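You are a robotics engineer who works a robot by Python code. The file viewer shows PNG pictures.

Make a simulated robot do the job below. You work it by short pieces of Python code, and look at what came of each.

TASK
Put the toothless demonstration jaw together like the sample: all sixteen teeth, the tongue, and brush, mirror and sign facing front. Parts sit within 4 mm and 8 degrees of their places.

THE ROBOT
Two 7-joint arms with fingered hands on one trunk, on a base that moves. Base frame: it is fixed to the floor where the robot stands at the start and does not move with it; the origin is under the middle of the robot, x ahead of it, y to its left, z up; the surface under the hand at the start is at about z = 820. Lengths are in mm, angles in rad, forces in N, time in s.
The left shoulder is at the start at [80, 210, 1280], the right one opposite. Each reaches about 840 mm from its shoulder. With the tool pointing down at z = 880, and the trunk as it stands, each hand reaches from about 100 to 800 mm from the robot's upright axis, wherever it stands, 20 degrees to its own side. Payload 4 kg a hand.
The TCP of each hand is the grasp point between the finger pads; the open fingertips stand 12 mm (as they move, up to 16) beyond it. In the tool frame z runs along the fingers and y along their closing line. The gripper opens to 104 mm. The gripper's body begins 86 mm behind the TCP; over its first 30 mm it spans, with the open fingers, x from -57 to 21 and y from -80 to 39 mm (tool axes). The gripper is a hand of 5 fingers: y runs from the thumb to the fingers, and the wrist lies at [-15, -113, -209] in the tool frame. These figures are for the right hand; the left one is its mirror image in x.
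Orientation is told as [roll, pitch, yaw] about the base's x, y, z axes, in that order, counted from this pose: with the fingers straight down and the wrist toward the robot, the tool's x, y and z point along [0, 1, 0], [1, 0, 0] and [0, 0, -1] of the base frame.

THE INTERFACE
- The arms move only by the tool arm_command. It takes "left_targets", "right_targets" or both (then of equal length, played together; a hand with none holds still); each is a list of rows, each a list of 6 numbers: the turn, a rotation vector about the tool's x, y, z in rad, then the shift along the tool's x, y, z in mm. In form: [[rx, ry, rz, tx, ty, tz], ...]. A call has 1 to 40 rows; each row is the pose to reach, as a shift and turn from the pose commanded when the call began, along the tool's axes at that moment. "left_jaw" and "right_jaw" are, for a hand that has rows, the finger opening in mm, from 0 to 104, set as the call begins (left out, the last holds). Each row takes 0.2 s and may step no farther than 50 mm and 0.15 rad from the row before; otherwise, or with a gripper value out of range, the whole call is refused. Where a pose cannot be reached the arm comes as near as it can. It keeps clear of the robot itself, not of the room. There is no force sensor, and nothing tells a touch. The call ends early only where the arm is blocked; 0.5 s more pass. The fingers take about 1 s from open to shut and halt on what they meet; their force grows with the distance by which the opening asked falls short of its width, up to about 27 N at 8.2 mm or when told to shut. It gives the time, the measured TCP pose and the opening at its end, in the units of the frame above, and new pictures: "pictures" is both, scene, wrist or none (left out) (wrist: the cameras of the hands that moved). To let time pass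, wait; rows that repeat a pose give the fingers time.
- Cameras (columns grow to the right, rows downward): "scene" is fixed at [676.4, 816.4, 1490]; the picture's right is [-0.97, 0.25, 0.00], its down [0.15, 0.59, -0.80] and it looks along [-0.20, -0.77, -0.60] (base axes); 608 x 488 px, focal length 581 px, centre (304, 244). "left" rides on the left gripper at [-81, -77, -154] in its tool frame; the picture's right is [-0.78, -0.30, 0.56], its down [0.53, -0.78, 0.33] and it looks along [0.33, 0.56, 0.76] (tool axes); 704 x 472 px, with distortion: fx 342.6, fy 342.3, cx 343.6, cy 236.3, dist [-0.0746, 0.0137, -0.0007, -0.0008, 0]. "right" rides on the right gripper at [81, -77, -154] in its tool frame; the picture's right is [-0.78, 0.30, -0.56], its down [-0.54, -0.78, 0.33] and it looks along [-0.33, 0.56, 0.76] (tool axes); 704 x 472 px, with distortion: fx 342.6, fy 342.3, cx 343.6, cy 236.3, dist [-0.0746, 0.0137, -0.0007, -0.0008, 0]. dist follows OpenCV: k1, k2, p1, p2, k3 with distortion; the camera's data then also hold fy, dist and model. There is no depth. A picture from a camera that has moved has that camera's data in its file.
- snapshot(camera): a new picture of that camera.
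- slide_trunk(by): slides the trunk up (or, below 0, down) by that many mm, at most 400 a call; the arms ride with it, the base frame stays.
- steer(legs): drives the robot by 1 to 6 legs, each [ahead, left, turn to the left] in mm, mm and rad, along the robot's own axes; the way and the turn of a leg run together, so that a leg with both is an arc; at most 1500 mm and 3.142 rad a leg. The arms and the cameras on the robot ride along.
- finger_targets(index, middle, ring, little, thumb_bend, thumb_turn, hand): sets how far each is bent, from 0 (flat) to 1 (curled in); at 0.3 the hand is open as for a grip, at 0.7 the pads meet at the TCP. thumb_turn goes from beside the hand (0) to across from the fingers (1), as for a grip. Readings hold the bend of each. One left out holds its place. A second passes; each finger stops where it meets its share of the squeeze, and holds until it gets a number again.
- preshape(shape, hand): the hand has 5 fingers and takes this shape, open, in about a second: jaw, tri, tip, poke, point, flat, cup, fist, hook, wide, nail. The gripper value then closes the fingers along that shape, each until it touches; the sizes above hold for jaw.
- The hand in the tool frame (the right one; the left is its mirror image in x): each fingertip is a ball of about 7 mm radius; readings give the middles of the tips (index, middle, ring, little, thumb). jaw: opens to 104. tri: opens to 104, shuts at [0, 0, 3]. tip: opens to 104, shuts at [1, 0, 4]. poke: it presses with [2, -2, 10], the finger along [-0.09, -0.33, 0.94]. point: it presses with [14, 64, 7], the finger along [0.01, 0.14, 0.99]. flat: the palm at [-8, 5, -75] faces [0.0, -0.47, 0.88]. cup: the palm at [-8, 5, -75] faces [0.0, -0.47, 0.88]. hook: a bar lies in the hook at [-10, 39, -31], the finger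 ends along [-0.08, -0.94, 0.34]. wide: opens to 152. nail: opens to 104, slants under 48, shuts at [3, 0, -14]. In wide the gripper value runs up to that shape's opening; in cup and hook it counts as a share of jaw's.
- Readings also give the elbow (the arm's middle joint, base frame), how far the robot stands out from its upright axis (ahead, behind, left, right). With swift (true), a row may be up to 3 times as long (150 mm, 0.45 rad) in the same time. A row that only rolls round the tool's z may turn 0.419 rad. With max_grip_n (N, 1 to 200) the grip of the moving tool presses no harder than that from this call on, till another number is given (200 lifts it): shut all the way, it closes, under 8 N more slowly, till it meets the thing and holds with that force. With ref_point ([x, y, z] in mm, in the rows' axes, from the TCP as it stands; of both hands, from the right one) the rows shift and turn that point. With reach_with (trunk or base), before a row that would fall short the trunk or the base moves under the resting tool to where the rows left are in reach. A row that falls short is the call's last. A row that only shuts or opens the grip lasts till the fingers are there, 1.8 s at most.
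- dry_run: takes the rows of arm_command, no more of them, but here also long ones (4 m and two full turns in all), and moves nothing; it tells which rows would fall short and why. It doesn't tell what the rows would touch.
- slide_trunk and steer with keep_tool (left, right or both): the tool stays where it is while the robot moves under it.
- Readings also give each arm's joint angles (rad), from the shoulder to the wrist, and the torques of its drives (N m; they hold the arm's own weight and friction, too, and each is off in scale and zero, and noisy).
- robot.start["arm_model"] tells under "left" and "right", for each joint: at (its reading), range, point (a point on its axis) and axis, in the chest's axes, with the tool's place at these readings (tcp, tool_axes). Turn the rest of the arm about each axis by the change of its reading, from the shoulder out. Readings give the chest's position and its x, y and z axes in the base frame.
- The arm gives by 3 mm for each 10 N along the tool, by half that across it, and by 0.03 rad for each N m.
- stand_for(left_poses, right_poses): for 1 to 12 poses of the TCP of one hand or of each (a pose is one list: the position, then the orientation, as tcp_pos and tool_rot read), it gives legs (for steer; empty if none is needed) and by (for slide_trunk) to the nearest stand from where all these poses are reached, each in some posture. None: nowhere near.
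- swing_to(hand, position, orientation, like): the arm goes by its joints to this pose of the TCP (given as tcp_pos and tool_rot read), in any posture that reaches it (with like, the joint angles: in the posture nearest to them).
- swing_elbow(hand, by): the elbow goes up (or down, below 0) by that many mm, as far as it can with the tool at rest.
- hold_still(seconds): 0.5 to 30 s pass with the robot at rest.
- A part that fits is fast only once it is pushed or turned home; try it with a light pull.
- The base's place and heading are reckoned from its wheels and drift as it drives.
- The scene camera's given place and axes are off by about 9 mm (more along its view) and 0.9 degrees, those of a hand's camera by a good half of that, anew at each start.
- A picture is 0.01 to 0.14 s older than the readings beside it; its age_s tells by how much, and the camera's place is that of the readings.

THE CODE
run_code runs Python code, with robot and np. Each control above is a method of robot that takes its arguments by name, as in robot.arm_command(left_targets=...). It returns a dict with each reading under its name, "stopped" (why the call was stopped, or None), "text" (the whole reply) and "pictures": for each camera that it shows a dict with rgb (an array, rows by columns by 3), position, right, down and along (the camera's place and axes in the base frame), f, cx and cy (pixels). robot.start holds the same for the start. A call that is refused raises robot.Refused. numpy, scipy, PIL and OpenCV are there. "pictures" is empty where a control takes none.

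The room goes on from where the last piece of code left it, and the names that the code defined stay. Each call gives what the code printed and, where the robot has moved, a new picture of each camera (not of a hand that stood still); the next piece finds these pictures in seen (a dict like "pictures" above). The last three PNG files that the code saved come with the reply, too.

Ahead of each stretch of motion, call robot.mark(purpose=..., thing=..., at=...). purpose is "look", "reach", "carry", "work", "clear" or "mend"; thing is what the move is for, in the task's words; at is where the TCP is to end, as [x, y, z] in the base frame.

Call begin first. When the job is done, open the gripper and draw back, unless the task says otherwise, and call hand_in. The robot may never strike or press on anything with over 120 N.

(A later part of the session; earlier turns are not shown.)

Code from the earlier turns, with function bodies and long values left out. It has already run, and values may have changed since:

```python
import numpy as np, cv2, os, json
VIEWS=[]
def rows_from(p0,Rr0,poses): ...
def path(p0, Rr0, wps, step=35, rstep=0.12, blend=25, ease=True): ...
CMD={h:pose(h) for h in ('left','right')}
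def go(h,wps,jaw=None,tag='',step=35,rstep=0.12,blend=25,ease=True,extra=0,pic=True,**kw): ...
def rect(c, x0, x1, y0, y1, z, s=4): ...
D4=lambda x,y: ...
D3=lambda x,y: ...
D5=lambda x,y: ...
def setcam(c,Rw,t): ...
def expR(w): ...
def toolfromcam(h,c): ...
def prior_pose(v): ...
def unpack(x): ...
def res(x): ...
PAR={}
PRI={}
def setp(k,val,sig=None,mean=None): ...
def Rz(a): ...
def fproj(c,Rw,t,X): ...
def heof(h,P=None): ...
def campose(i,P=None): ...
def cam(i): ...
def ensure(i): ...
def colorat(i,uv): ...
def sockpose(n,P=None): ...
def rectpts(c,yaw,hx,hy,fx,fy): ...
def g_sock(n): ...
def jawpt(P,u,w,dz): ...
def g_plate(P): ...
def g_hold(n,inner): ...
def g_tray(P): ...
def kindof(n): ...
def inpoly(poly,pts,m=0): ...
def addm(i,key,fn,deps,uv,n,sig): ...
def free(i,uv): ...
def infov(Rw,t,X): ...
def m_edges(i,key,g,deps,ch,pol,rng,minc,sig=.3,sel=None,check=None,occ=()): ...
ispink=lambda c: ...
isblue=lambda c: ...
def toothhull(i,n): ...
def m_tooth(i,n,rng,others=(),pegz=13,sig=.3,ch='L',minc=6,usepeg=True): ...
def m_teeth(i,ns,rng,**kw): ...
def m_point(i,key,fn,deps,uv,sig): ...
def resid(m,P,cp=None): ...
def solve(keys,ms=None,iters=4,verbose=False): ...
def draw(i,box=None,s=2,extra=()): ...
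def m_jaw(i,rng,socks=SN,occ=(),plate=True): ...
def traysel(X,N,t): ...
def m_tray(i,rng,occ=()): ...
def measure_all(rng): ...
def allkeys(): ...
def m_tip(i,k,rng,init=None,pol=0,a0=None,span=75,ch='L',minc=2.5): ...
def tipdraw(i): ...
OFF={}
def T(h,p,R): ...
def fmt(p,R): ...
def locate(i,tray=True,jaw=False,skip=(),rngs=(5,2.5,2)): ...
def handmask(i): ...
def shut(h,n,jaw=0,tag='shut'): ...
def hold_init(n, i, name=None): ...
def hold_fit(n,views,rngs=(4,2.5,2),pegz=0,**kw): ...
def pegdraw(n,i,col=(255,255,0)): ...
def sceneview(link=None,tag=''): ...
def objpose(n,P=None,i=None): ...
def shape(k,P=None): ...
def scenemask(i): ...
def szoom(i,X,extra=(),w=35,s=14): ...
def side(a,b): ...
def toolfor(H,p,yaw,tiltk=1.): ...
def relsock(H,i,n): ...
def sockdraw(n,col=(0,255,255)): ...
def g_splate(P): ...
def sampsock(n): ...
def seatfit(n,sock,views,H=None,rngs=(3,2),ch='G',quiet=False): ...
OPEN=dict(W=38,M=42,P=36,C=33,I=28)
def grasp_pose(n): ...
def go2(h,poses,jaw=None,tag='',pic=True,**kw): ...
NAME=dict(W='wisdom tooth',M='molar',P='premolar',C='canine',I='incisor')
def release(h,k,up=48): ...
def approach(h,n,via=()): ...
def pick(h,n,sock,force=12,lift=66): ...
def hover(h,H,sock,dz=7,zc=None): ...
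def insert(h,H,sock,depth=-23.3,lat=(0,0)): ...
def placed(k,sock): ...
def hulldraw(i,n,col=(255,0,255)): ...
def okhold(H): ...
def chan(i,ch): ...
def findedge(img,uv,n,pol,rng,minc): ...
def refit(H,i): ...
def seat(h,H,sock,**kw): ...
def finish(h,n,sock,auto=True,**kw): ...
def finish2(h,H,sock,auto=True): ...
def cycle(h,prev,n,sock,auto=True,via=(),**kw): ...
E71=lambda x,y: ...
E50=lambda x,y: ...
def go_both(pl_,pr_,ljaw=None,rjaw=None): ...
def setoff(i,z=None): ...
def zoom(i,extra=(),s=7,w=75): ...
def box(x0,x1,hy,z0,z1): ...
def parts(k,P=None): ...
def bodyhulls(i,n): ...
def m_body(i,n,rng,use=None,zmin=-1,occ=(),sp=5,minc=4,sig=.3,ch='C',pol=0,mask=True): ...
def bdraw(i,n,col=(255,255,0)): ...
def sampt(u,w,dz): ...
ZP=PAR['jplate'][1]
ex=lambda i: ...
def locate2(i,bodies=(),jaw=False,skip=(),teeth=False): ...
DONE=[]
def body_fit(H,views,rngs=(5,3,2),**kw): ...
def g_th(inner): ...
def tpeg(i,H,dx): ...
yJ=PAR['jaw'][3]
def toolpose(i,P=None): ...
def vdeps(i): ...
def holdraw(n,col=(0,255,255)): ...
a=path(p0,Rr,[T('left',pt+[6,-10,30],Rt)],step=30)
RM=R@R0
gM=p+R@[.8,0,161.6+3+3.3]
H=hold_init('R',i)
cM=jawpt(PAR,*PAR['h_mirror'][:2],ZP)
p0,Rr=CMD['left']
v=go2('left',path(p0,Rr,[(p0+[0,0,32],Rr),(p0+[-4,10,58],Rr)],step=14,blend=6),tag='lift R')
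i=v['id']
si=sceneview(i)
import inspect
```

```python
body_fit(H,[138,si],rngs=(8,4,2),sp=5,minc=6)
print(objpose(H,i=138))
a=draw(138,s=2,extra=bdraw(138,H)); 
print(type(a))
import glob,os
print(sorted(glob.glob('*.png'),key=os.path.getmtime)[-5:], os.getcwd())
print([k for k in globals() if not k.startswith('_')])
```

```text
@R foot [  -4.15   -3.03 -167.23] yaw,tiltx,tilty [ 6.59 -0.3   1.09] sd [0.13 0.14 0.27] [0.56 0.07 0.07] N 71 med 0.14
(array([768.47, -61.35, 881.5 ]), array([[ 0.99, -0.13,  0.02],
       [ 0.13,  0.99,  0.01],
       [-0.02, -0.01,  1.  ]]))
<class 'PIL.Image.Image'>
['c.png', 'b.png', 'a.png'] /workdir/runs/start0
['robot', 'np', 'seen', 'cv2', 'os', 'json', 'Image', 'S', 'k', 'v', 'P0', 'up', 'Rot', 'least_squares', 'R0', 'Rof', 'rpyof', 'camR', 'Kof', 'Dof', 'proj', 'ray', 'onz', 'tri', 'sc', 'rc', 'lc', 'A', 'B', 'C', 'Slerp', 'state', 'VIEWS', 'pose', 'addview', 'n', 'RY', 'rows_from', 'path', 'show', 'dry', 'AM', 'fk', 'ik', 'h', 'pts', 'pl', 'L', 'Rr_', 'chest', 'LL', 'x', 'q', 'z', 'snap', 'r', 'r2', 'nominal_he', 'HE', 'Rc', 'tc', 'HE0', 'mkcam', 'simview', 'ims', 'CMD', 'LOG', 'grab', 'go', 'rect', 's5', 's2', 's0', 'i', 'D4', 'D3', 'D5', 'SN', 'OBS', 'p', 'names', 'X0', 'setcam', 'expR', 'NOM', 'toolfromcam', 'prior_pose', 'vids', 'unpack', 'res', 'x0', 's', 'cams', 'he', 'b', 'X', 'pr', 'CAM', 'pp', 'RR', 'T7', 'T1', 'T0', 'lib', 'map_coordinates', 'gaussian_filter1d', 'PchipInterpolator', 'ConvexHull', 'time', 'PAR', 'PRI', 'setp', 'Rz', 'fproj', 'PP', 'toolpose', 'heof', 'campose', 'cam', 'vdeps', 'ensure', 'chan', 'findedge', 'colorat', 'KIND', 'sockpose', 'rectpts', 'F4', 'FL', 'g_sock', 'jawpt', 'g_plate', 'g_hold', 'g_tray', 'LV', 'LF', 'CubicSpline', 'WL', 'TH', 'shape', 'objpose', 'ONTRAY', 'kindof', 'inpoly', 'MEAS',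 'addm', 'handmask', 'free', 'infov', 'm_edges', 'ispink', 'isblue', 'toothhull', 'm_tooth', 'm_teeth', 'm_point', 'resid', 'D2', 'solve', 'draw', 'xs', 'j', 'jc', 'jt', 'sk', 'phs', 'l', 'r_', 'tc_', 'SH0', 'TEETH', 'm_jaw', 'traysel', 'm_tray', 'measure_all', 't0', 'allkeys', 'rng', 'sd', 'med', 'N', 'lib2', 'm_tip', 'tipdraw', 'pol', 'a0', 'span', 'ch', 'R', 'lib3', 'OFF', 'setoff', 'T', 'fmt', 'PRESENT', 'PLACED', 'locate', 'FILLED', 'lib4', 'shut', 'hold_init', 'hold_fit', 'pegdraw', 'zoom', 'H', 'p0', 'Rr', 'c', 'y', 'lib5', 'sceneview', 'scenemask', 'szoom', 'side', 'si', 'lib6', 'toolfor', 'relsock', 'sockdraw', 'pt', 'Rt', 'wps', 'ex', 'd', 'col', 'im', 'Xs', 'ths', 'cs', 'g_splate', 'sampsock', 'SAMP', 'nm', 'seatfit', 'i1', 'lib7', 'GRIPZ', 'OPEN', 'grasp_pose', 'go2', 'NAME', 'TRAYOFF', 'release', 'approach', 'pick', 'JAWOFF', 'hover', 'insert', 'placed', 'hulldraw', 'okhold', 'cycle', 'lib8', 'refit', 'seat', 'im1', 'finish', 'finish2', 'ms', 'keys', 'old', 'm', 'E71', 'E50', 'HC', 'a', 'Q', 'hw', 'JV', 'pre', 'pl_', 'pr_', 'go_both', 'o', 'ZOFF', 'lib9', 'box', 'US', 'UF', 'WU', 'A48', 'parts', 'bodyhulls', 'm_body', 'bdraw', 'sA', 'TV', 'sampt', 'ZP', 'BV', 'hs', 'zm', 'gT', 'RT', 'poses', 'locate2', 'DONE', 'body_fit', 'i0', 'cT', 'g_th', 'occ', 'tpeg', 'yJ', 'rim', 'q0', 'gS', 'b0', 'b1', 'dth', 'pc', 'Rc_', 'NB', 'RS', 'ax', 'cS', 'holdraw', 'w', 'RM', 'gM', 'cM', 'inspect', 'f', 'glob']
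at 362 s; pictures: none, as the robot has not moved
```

```python
a=draw(138,s=2,extra=bdraw(138,H)); a.save('a.png')
pf,Rf=objpose(H,i=138)
b=szoom(si,pf+np.array([0,0,85]),extra=bdraw(si,H),w=70,s=7); b.save('b.png')
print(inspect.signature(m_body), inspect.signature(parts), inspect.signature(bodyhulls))
print({k:PAR[k] for k in PAR if not k.startswith('v') and not k.startswith('o_T') and len(np.atleast_1d(PAR[k]))<20})
```

```text
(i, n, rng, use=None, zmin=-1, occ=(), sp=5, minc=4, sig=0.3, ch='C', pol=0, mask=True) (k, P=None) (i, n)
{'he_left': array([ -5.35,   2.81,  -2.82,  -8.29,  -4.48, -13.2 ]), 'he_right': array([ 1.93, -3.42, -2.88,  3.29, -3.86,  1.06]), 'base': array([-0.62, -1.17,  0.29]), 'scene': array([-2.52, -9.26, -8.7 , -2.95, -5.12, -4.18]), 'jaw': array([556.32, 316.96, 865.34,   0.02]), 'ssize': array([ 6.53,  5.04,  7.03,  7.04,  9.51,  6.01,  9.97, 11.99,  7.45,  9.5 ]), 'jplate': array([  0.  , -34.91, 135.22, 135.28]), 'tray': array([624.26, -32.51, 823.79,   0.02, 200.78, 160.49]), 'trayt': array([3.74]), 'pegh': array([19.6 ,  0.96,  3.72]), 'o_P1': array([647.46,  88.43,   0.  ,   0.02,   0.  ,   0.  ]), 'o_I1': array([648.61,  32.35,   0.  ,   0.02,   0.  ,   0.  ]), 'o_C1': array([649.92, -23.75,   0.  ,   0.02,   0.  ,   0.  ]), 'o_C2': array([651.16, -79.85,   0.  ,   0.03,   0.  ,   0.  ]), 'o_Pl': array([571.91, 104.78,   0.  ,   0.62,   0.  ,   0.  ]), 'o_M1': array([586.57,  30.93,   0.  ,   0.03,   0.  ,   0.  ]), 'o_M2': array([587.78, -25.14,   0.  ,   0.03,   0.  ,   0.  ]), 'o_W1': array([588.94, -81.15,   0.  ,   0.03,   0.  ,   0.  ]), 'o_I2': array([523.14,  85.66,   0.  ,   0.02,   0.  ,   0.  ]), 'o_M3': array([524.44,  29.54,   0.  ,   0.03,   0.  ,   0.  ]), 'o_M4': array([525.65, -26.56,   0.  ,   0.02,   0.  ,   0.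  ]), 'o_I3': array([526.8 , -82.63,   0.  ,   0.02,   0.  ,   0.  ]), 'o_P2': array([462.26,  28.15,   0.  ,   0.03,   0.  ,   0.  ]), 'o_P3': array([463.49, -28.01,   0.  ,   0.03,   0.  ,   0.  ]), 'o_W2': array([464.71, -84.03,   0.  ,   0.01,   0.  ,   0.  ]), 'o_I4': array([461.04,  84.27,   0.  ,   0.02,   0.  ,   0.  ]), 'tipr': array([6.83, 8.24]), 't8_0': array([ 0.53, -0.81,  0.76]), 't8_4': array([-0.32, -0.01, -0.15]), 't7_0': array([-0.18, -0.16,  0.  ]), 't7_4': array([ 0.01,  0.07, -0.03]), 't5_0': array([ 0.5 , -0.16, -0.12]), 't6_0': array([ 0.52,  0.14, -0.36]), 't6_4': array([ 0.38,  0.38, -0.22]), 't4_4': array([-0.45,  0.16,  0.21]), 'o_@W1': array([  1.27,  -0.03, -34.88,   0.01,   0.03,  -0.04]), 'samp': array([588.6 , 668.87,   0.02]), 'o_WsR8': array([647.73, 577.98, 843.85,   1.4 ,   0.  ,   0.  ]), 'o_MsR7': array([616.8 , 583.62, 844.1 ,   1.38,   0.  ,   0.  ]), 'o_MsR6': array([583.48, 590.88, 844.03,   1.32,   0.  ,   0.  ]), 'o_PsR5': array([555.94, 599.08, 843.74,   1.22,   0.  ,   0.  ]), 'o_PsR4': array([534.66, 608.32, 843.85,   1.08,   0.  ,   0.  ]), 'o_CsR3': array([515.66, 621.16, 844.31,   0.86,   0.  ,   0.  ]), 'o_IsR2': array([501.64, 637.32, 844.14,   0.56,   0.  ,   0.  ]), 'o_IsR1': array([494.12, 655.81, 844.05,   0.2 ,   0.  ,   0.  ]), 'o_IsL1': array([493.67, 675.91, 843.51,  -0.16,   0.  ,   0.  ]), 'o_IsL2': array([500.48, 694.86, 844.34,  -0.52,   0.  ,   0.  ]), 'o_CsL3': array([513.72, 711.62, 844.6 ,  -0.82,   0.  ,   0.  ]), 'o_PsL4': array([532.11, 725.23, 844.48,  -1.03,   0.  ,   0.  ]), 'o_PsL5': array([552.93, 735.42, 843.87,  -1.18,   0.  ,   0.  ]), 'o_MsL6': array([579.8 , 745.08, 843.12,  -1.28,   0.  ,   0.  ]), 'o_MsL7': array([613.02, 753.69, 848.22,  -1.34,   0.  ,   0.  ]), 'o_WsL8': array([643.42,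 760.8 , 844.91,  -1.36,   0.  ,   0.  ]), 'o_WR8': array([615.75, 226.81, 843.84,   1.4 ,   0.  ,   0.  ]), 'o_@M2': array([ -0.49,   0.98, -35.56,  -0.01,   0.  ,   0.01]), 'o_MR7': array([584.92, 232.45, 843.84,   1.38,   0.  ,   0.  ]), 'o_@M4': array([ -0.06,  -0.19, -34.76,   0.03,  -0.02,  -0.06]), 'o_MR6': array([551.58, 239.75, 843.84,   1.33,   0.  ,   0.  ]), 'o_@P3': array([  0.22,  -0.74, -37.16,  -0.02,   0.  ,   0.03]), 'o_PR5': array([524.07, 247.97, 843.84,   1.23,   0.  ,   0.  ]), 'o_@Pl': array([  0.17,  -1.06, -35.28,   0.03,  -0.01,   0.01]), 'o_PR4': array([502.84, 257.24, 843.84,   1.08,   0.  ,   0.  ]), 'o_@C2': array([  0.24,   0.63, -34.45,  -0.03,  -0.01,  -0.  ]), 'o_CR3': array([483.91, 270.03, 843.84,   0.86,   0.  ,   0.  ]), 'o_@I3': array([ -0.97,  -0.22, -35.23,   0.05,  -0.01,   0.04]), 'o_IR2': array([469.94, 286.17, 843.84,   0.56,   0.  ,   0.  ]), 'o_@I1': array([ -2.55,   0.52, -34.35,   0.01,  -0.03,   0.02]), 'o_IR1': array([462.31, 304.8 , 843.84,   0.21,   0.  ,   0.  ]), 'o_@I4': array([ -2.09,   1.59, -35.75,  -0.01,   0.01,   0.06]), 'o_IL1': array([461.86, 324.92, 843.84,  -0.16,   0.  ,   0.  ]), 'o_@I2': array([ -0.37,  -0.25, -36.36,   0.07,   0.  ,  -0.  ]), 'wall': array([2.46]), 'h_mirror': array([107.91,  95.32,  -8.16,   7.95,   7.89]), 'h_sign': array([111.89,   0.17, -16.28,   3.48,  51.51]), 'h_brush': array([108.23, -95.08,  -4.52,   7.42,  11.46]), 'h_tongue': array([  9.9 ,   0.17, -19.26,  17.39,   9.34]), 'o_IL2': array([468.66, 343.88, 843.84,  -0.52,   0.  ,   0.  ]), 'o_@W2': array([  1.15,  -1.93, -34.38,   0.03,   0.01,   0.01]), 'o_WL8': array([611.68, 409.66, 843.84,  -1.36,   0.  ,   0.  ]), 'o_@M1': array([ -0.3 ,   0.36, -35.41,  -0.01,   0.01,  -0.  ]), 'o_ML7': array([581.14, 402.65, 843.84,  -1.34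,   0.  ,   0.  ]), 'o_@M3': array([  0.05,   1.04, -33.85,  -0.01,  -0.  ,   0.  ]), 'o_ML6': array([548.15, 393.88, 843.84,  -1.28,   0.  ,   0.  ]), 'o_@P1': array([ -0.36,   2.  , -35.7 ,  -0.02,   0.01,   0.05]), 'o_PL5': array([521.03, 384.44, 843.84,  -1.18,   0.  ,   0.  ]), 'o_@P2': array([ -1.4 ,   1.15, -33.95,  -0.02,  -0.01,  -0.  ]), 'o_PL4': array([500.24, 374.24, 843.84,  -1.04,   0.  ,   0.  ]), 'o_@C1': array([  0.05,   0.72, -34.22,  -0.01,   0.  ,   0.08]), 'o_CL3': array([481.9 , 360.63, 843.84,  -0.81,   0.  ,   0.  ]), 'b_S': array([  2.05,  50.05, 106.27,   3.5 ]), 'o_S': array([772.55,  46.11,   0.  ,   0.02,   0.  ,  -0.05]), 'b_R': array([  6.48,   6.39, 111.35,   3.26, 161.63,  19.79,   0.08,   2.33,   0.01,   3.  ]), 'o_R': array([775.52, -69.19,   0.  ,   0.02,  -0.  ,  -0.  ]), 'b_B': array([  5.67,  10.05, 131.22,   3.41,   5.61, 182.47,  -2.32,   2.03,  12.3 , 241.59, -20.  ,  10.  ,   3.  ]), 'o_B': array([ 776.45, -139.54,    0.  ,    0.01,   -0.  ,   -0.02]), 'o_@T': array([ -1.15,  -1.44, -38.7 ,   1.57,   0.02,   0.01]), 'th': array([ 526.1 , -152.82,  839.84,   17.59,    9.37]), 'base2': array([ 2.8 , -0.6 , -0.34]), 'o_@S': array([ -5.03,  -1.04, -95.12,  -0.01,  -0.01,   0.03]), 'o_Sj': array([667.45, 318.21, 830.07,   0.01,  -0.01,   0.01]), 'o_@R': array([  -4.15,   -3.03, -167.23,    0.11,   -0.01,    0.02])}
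at 362 s; pictures: a.png, b.png
```

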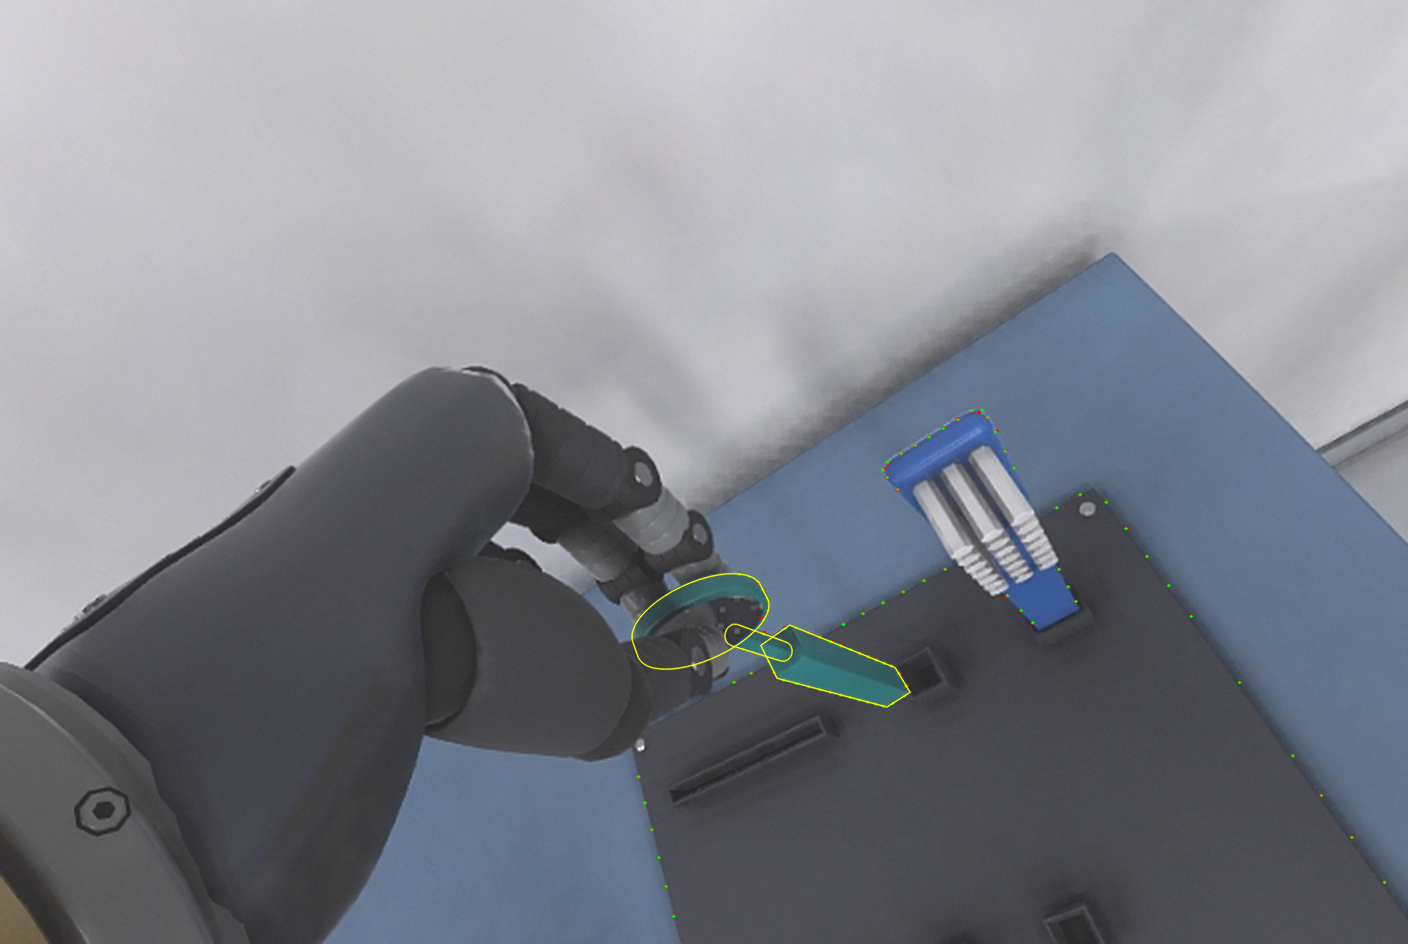

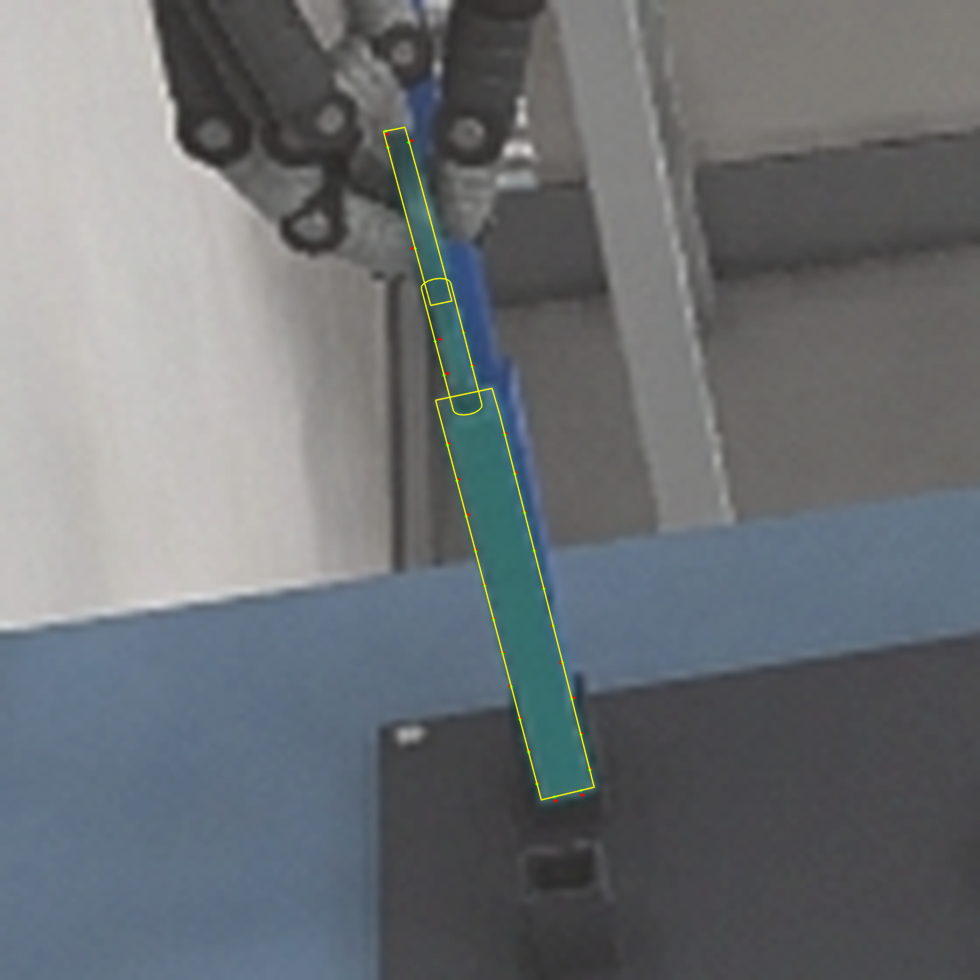

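```python
rim=PAR['h_mirror'][2]-ZP
pt,Rt=toolfor(H,cM+np.array([0,0,rim+7]),yJ)
print(rim,fmt(pt,Rt))
OFF['left']=(np.array([-3.5,0.4,0.8]),OFF['left'][1])
pc,Rc_=T('left',pt,Rt)
p0,Rr0=CMD['left']
wps=[(np.array([735,150,p0[2]+2]),Rc_),(np.array([722,385,p0[2]+2]),Rc_),(pc+np.array([12,0,12]),Rc_),(pc,Rc_)]
poses=path(p0,Rr0,wps,step=40,blend=18)
for p_,R_ in poses: print(np.round(p_,1))
print(robot.dry_run(left_targets=rows_from(*CMD['left'],poses))['text'])
```

```text
26.750772488283815 [ 663.25  416.71 1031.47] rpy [ 0.3  -1.09 -5.32]
[ 771.   -45.5 1049.6]
[ 765.9  -18.1 1049.9]
[ 758.7   21.  1050.2]
[ 751.5   60.1 1050.6]
[ 744.3   99.3 1051. ]
[ 737.2  138.4 1051.4]
[ 733.5  177.9 1051.5]
[ 731.3  217.7 1051.5]
[ 729.1  257.4 1051.5]
[ 726.9  297.1 1051.5]
[ 724.7  336.8 1051.5]
[ 721.2  375.8 1051.2]
[ 697.   403.1 1046.4]
[ 675.3  415.6 1038.4]
[ 666.8  416.3 1030.7]
every row is in reach
left fingertips at the last pose, as now bent (base frame): [[667.0, 408.0, 1028.0], [667.0, 427.0, 1027.0], [657.0, 443.0, 1098.0], [657.0, 455.0, 1102.0], [651.0, 418.0, 1028.0]]
at 362 s; pictures: scene
```

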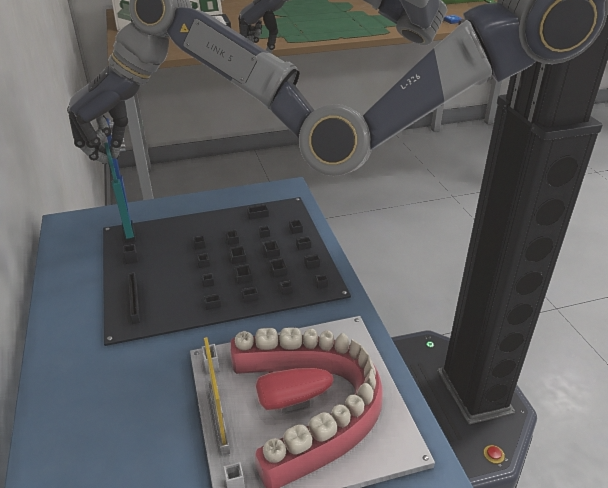

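```python
robot.mark(purpose='carry',thing='mirror',at=[float(x) for x in np.round(pt)])
v=go2('left',poses,tag='mirror hover'); i=v['id']
locate2(i,jaw=True,skip=[H])
si=sceneview(i); scenemask(si)
old=PAR['o_'+H].copy(); setp('o_'+H,old,[2,1.5,.4,.03,.03,.04])
body_fit(H,[i,si],rngs=(4,3,2),sp=5,minc=6)
relsock(H,i,(cM,yJ))
a=draw(i,s=2,extra=bdraw(i,H)+holdraw('mirror')); a.save('a.png')
b=szoom(si,cM+np.array([0,0,60]),extra=bdraw(si,H)+holdraw('mirror'),w=50,s=9); b.save('b.png')
```

```text
t 365.7 left pos [659.8, 417.9, 1031.8] rot [ 0.23 -1.15 -5.21] gap 0.5 stopped None
   rows 15 meas-cmd [-6.95  1.59  1.13] [0.03 0.16 0.31]
view 140 tool [ 662.72  417.15 1031.53] rpy [ 0.19 -1.1  -5.17] N 95 med 0.17 sd [0.21 0.2  0.19] true-cmd [-4.03  0.84  0.85] d [ 0.09 -0.38  0.17 -0.34  0.58  0.65]
@R foot [  -3.9    -2.49 -167.46] yaw,tiltx,tilty [ 5.5  -0.44  1.34] sd [0.12 0.12 0.2 ] [0.52 0.06 0.07] N 70 med 0.23
  peg foot vs socket (across, along, up) [-0.19  0.66 33.59] tilt/yaw [-0.22  0.26 -0.94]
at 366 s; pictures: scene, left, a.png, b.png
```

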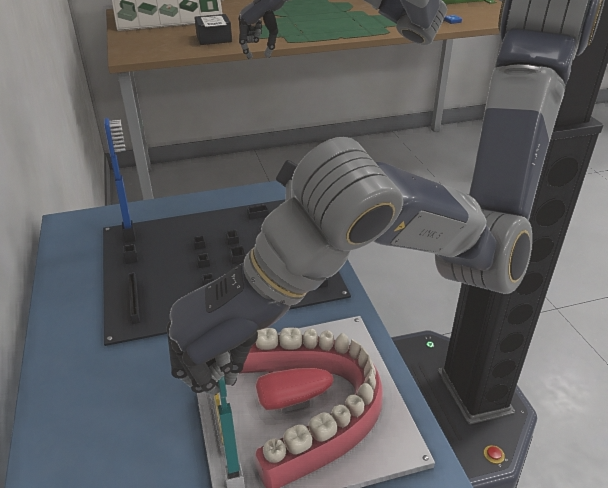

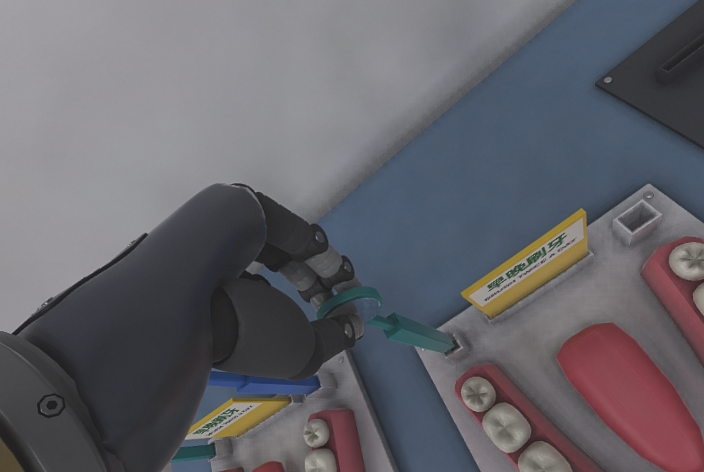

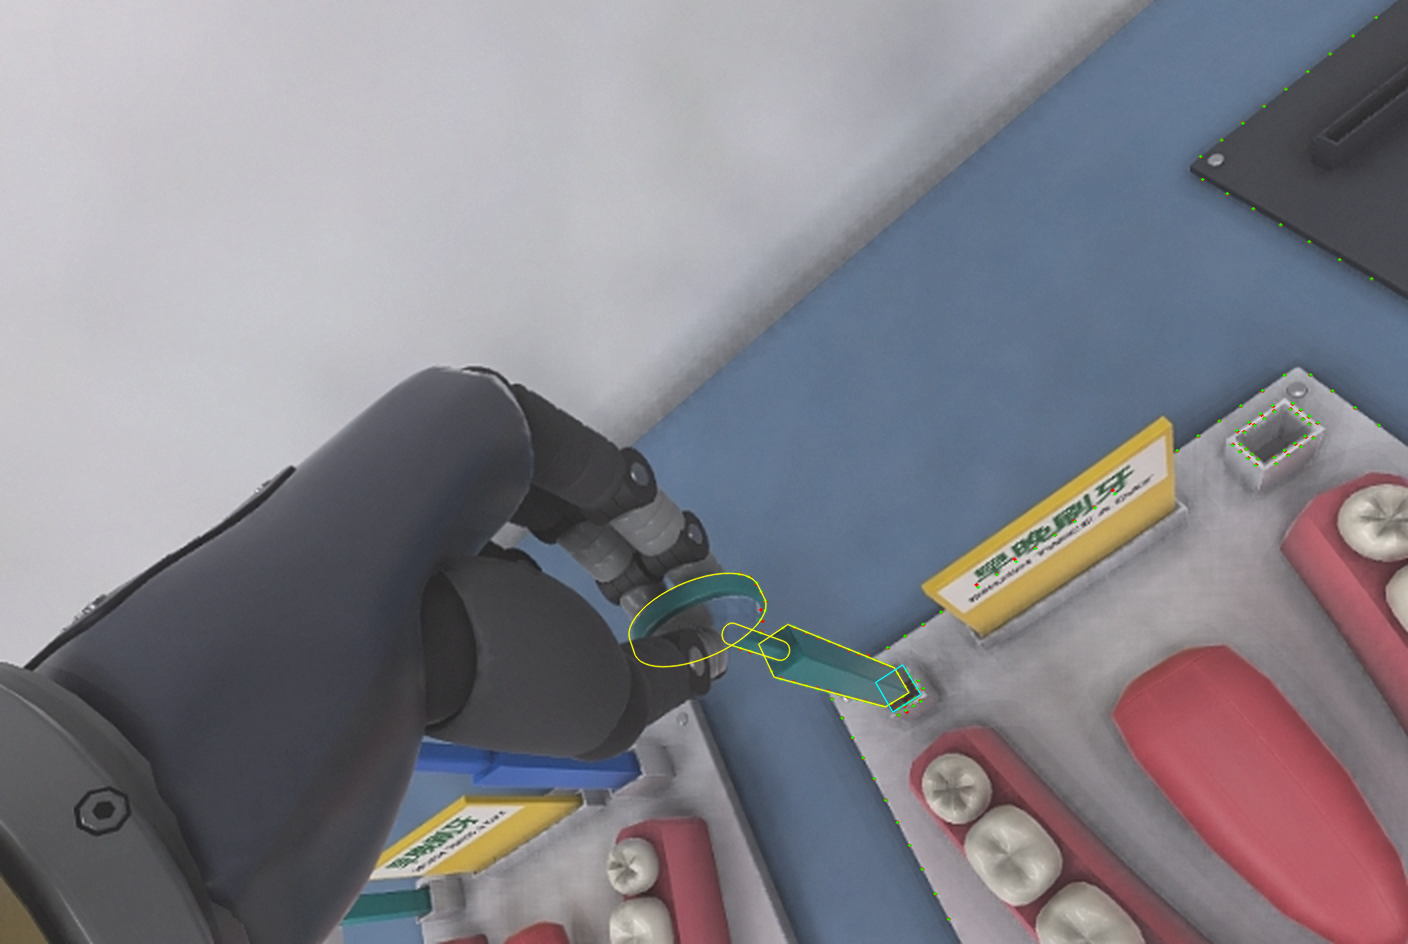

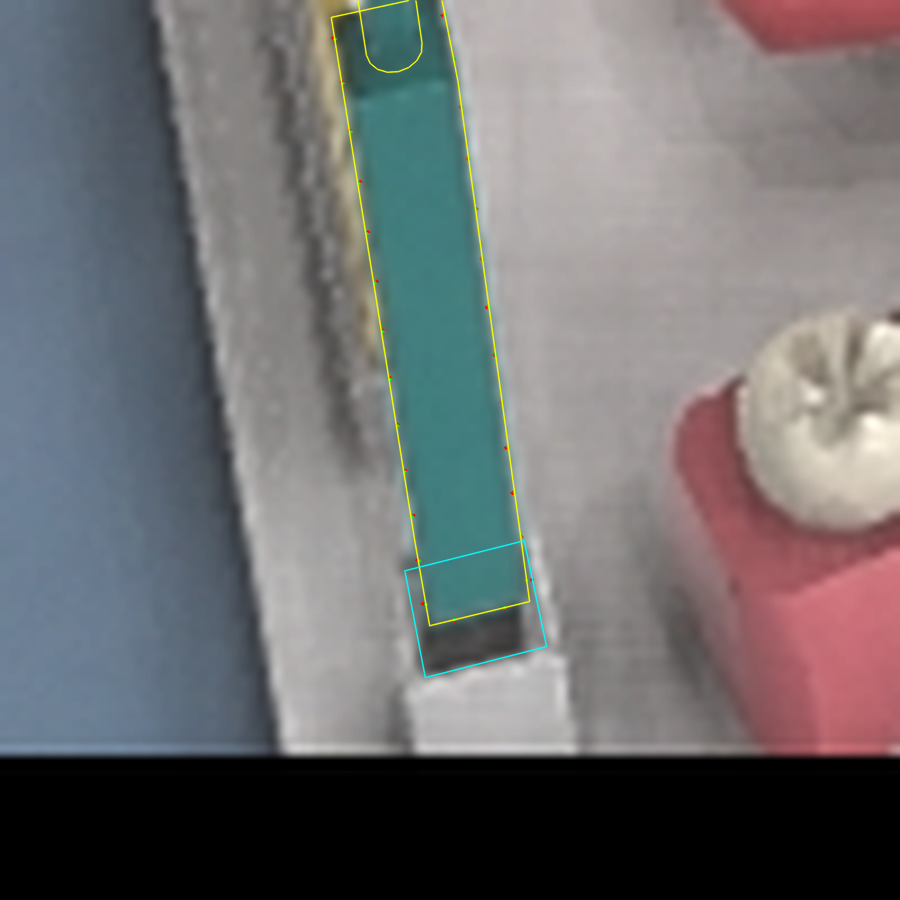

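```python
setoff(i)
pt1,Rt=toolfor(H,cM+np.array([0,0,rim+2]),yJ)
pt2,_=toolfor(H,cM+np.array([0,0,rim-4]),yJ)
p0,Rr0=CMD['left']
poses=path(p0,Rr0,[T('left',pt1,Rt)],step=3,ease=False)+path(*T('left',pt1,Rt),[T('left',pt2,Rt)],step=3,ease=False)
v=go2('left',poses,tag='mirror enter'); i=v['id']
locate2(i,jaw=True,skip=[H])
si=sceneview(i); scenemask(si)
old=PAR['o_'+H].copy(); setp('o_'+H,old,[2,1.5,.4,.03,.03,.04])
body_fit(H,[i,si],rngs=(4,3,2),sp=5,minc=6,zmin=10)
relsock(H,i,(cM,yJ))
a=draw(i,box=(300,260,500,380),s=6,extra=bdraw(i,H)+holdraw('mirror')); a.save('a.png')
b=szoom(si,cM+np.array([0,0,60]),extra=bdraw(si,H)+holdraw('mirror'),w=50,s=9); b.save('b.png')
```

```text
t 367.0 left pos [659.4, 415.1, 1020.2] rot [ 0.52 -1.66 -4.3 ] gap 0.0 stopped None
   rows 5 meas-cmd [-6.8   0.09  0.36] [ 0.05 -0.12  0.3 ]
view 142 tool [ 662.13  414.92 1021.51] rpy [ 0.45 -1.58 -4.35] N 85 med 0.23 sd [0.2  0.2  0.18] true-cmd [-4.06 -0.09  1.67] d [-0.24  0.11  0.5  -0.11  1.18 -1.11]
@R foot [  -5.85   -1.04 -167.39] yaw,tiltx,tilty [4.2  0.07 1.9 ] sd [0.13 0.18 0.21] [0.47 0.08 0.07] N 58 med 0.19
  peg foot vs socket (across, along, up) [-1.13  0.63 23.6 ] tilt/yaw [ 0.54  0.28 -1.41]
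at 367 s; pictures: scene, left, a.png, b.png
```

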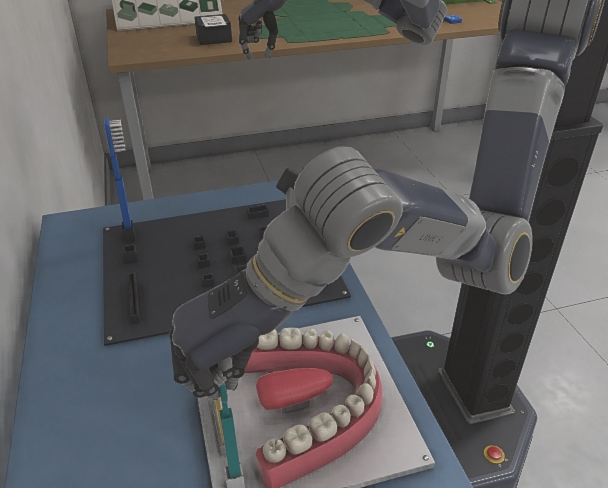

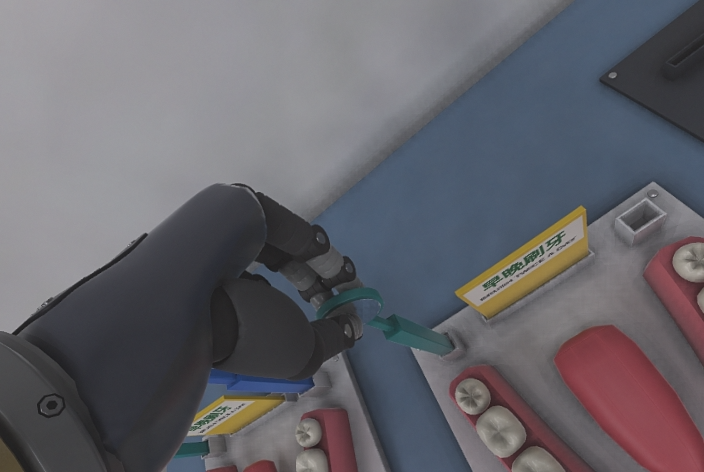

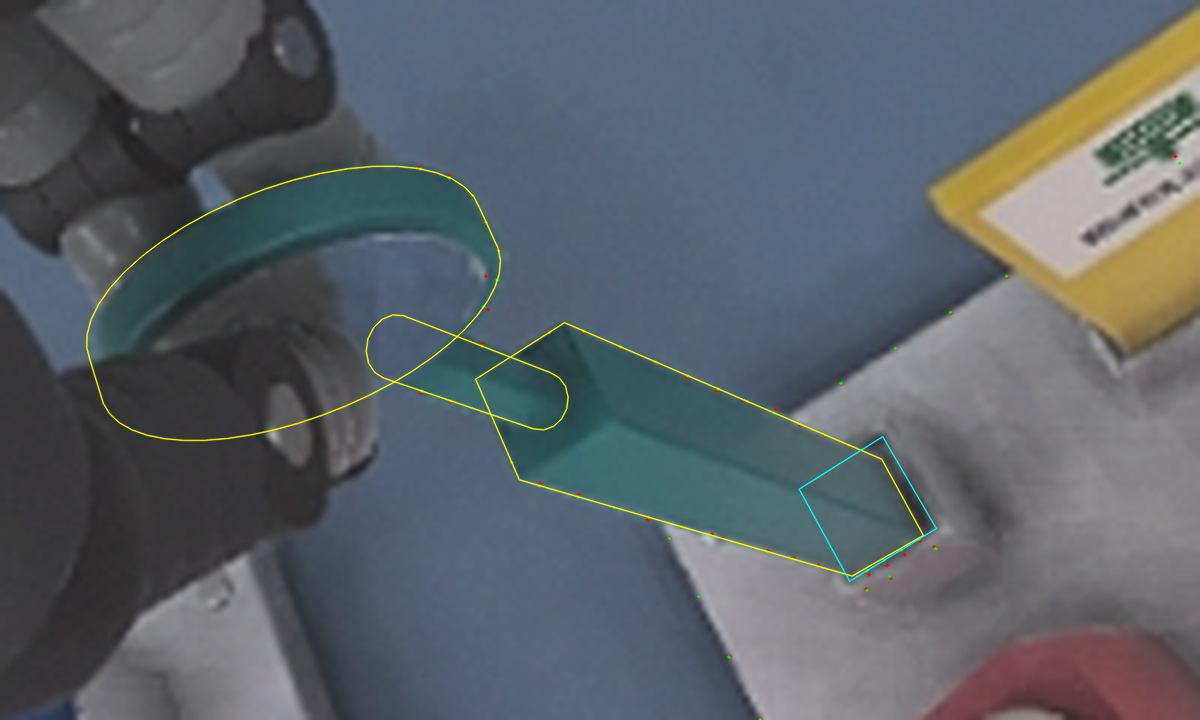

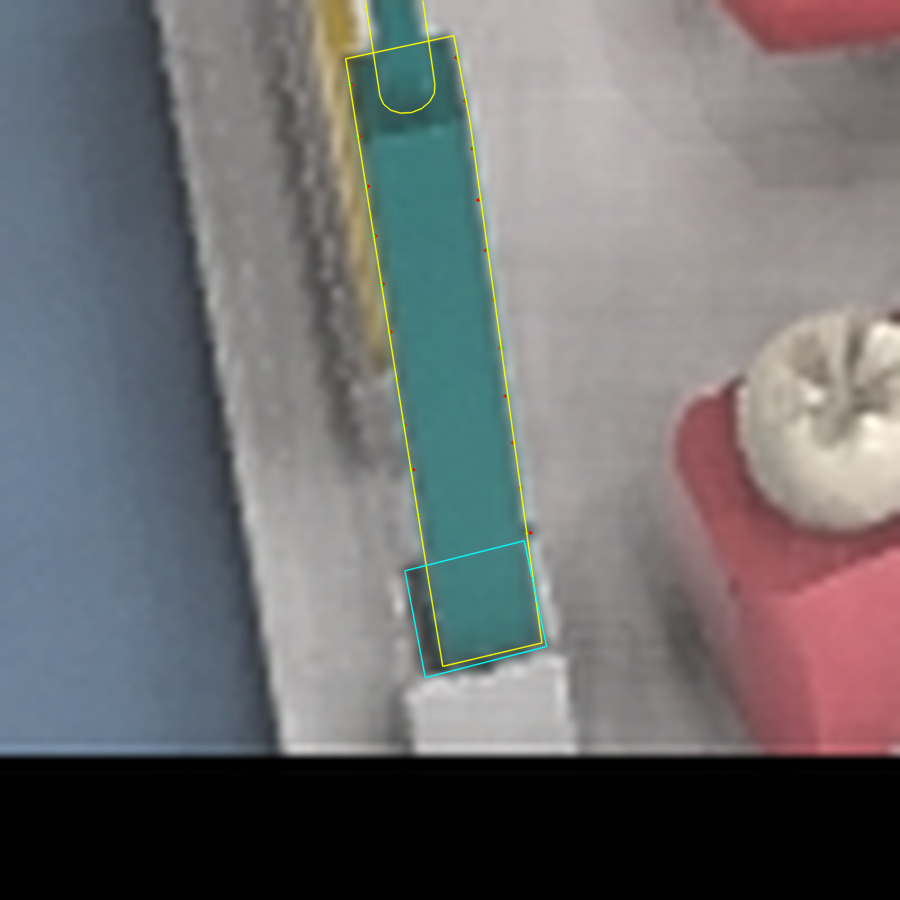

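```python
p0,Rr0=CMD['left']
pe=p0+np.array([1.0,-0.3,-24.6])
robot.mark(purpose='work',thing='mirror',at=[float(x) for x in np.round(pe+OFF['left'][0])])
poses=path(p0,Rr0,[(p0+np.array([0.9,-0.3,-4]),Rr0),(pe,Rr0)],step=5,blend=2)
v=go2('left',poses,tag='mirror home'); i=v['id']
locate2(i,jaw=True,skip=[H])
si=sceneview(i); scenemask(si)
old=PAR['o_'+H].copy(); setp('o_'+H,old,[2,1.5,1.0,.03,.03,.04])
body_fit(H,[i,si],rngs=(4,3,2),sp=5,minc=6,zmin=34)
relsock(H,i,(cM,yJ))
a=draw(i,box=(300,260,500,380),s=6,extra=bdraw(i,H)+holdraw('mirror')); a.save('a.png')
b=szoom(si,cM+np.array([0,0,60]),extra=bdraw(si,H)+holdraw('mirror'),w=50,s=9); b.save('b.png')
```

```text
t 368.6 left pos [659.9, 415.4, 997.6] rot [ 0.57 -1.66 -4.3 ] gap 0.0 stopped None
   rows 7 meas-cmd [-7.3   0.69  2.36] [ 0.11 -0.12  0.3 ]
view 144 tool [663.07 414.57 997.8 ] rpy [ 0.52 -1.65 -4.37] N 78 med 0.32 sd [0.19 0.18 0.17] true-cmd [-4.13 -0.14  2.55] d [ 0.25 -0.41  0.17 -0.23  0.   -0.28]
@R foot [  -6.25   -1.53 -166.87] yaw,tiltx,tilty [ 4.23 -0.07  2.05] sd [0.21 0.24 0.39] [0.55 0.13 0.13] N 50 med 0.21
  peg foot vs socket (across, along, up) [-0.44 -0.01  0.38] tilt/yaw [ 0.48  0.36 -1.39]
at 369 s; pictures: scene, left, a.png, b.png
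```

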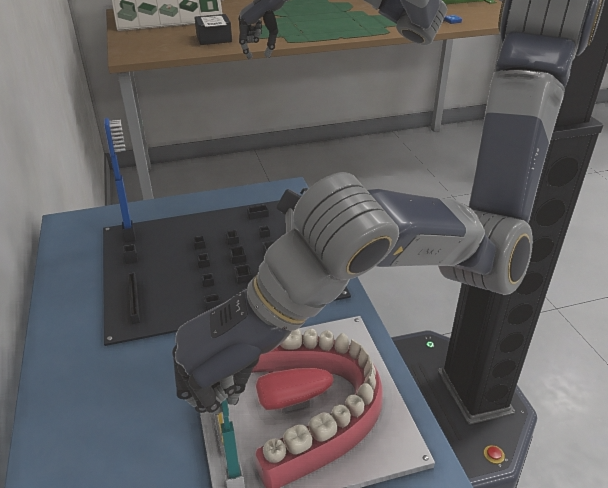

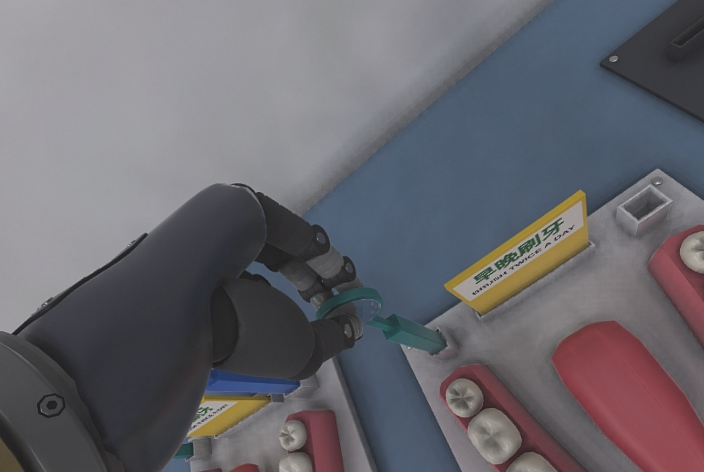

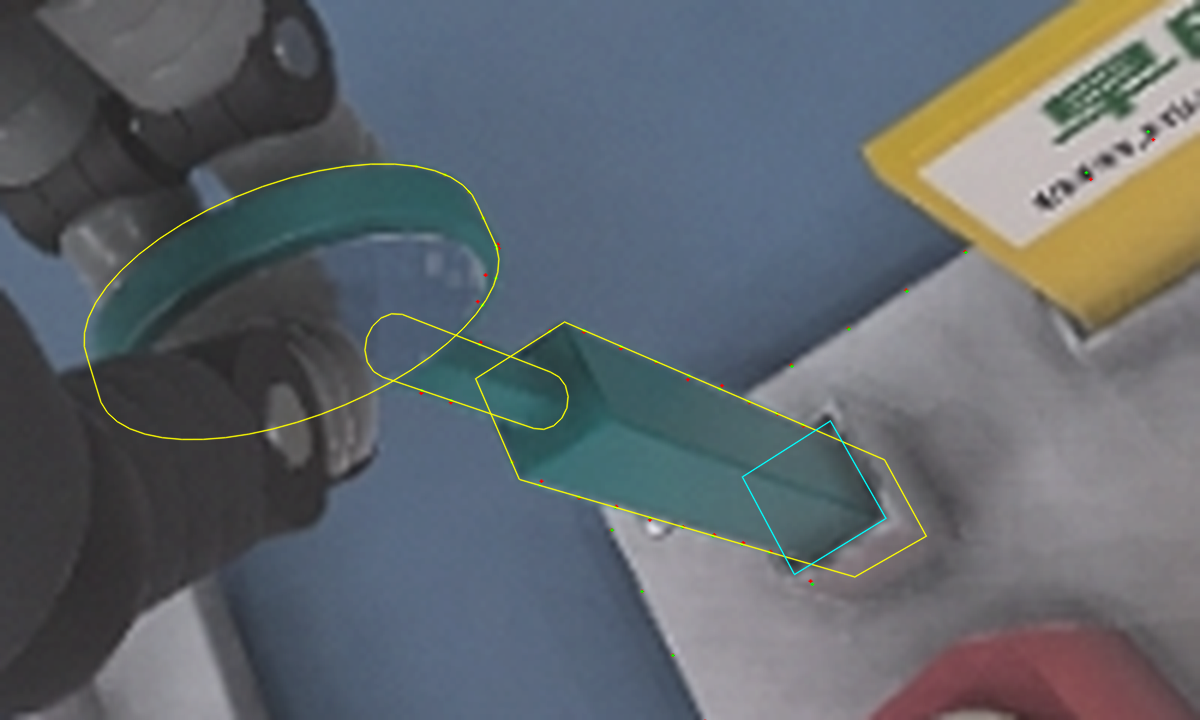

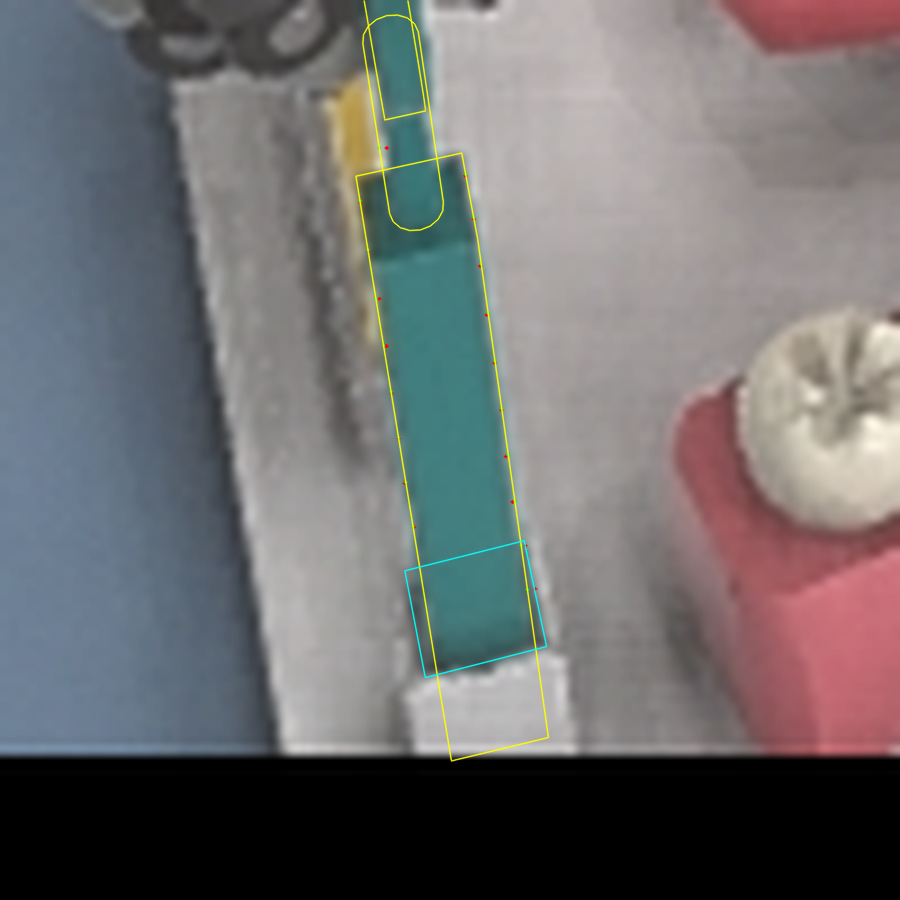

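```python
OPEN['R']=26; NAME['R']='mirror'
r_=release('left','R',up=45)
print(type(r_))
i=max(k for k,v in (VIEWS.items() if isinstance(VIEWS,dict) else enumerate(VIEWS)) if v['cam']=='left')
DONE.append('mirror')
locate2(i,jaw=True)
si=sceneview(i); scenemask(si)
setp('o_Rj',np.r_[cM,yJ,0,0],[2,2,1.5,.05,.04,.04])
body_fit('Rj',[i,si],rngs=(5,3,2),sp=5,minc=6,zmin=34)
print(cM,np.degrees(yJ))
a=draw(i,s=2,extra=bdraw(i,'Rj')+holdraw('mirror')); a.save('a.png')
b=szoom(si,cM+np.array([0,0,110]),extra=bdraw(si,'Rj')+holdraw('mirror'),w=70,s=7); b.save('b.png')
```

```text
t 371.3 left pos [662.3, 416.4, 1041.2] rot [ 0.57 -1.66 -4.3 ] gap 25.7 stopped None
   rows 7 meas-cmd [-4.9   1.69  0.96] [ 0.11 -0.12  0.3 ]
<class 'dict'>
view 146 tool [ 664.3   414.85 1041.89] rpy [ 0.51 -1.66 -4.34] N 82 med 0.21 sd [0.23 0.22 0.2 ] true-cmd [-2.9   0.14  1.65] d [-0.11 -0.65  0.33 -1.33  0.44 -0.71]
Rj foot [662.16 414.43 830.92] yaw,tiltx,tilty [ 2.57 -0.3  -0.24] sd [0.17 0.3  0.2 ] [0.31 0.13 0.07] N 60 med 0.22
[662.09 414.65 830.43] 1.272917636293652
at 371 s; pictures: scene, left, a.png, b.png
```

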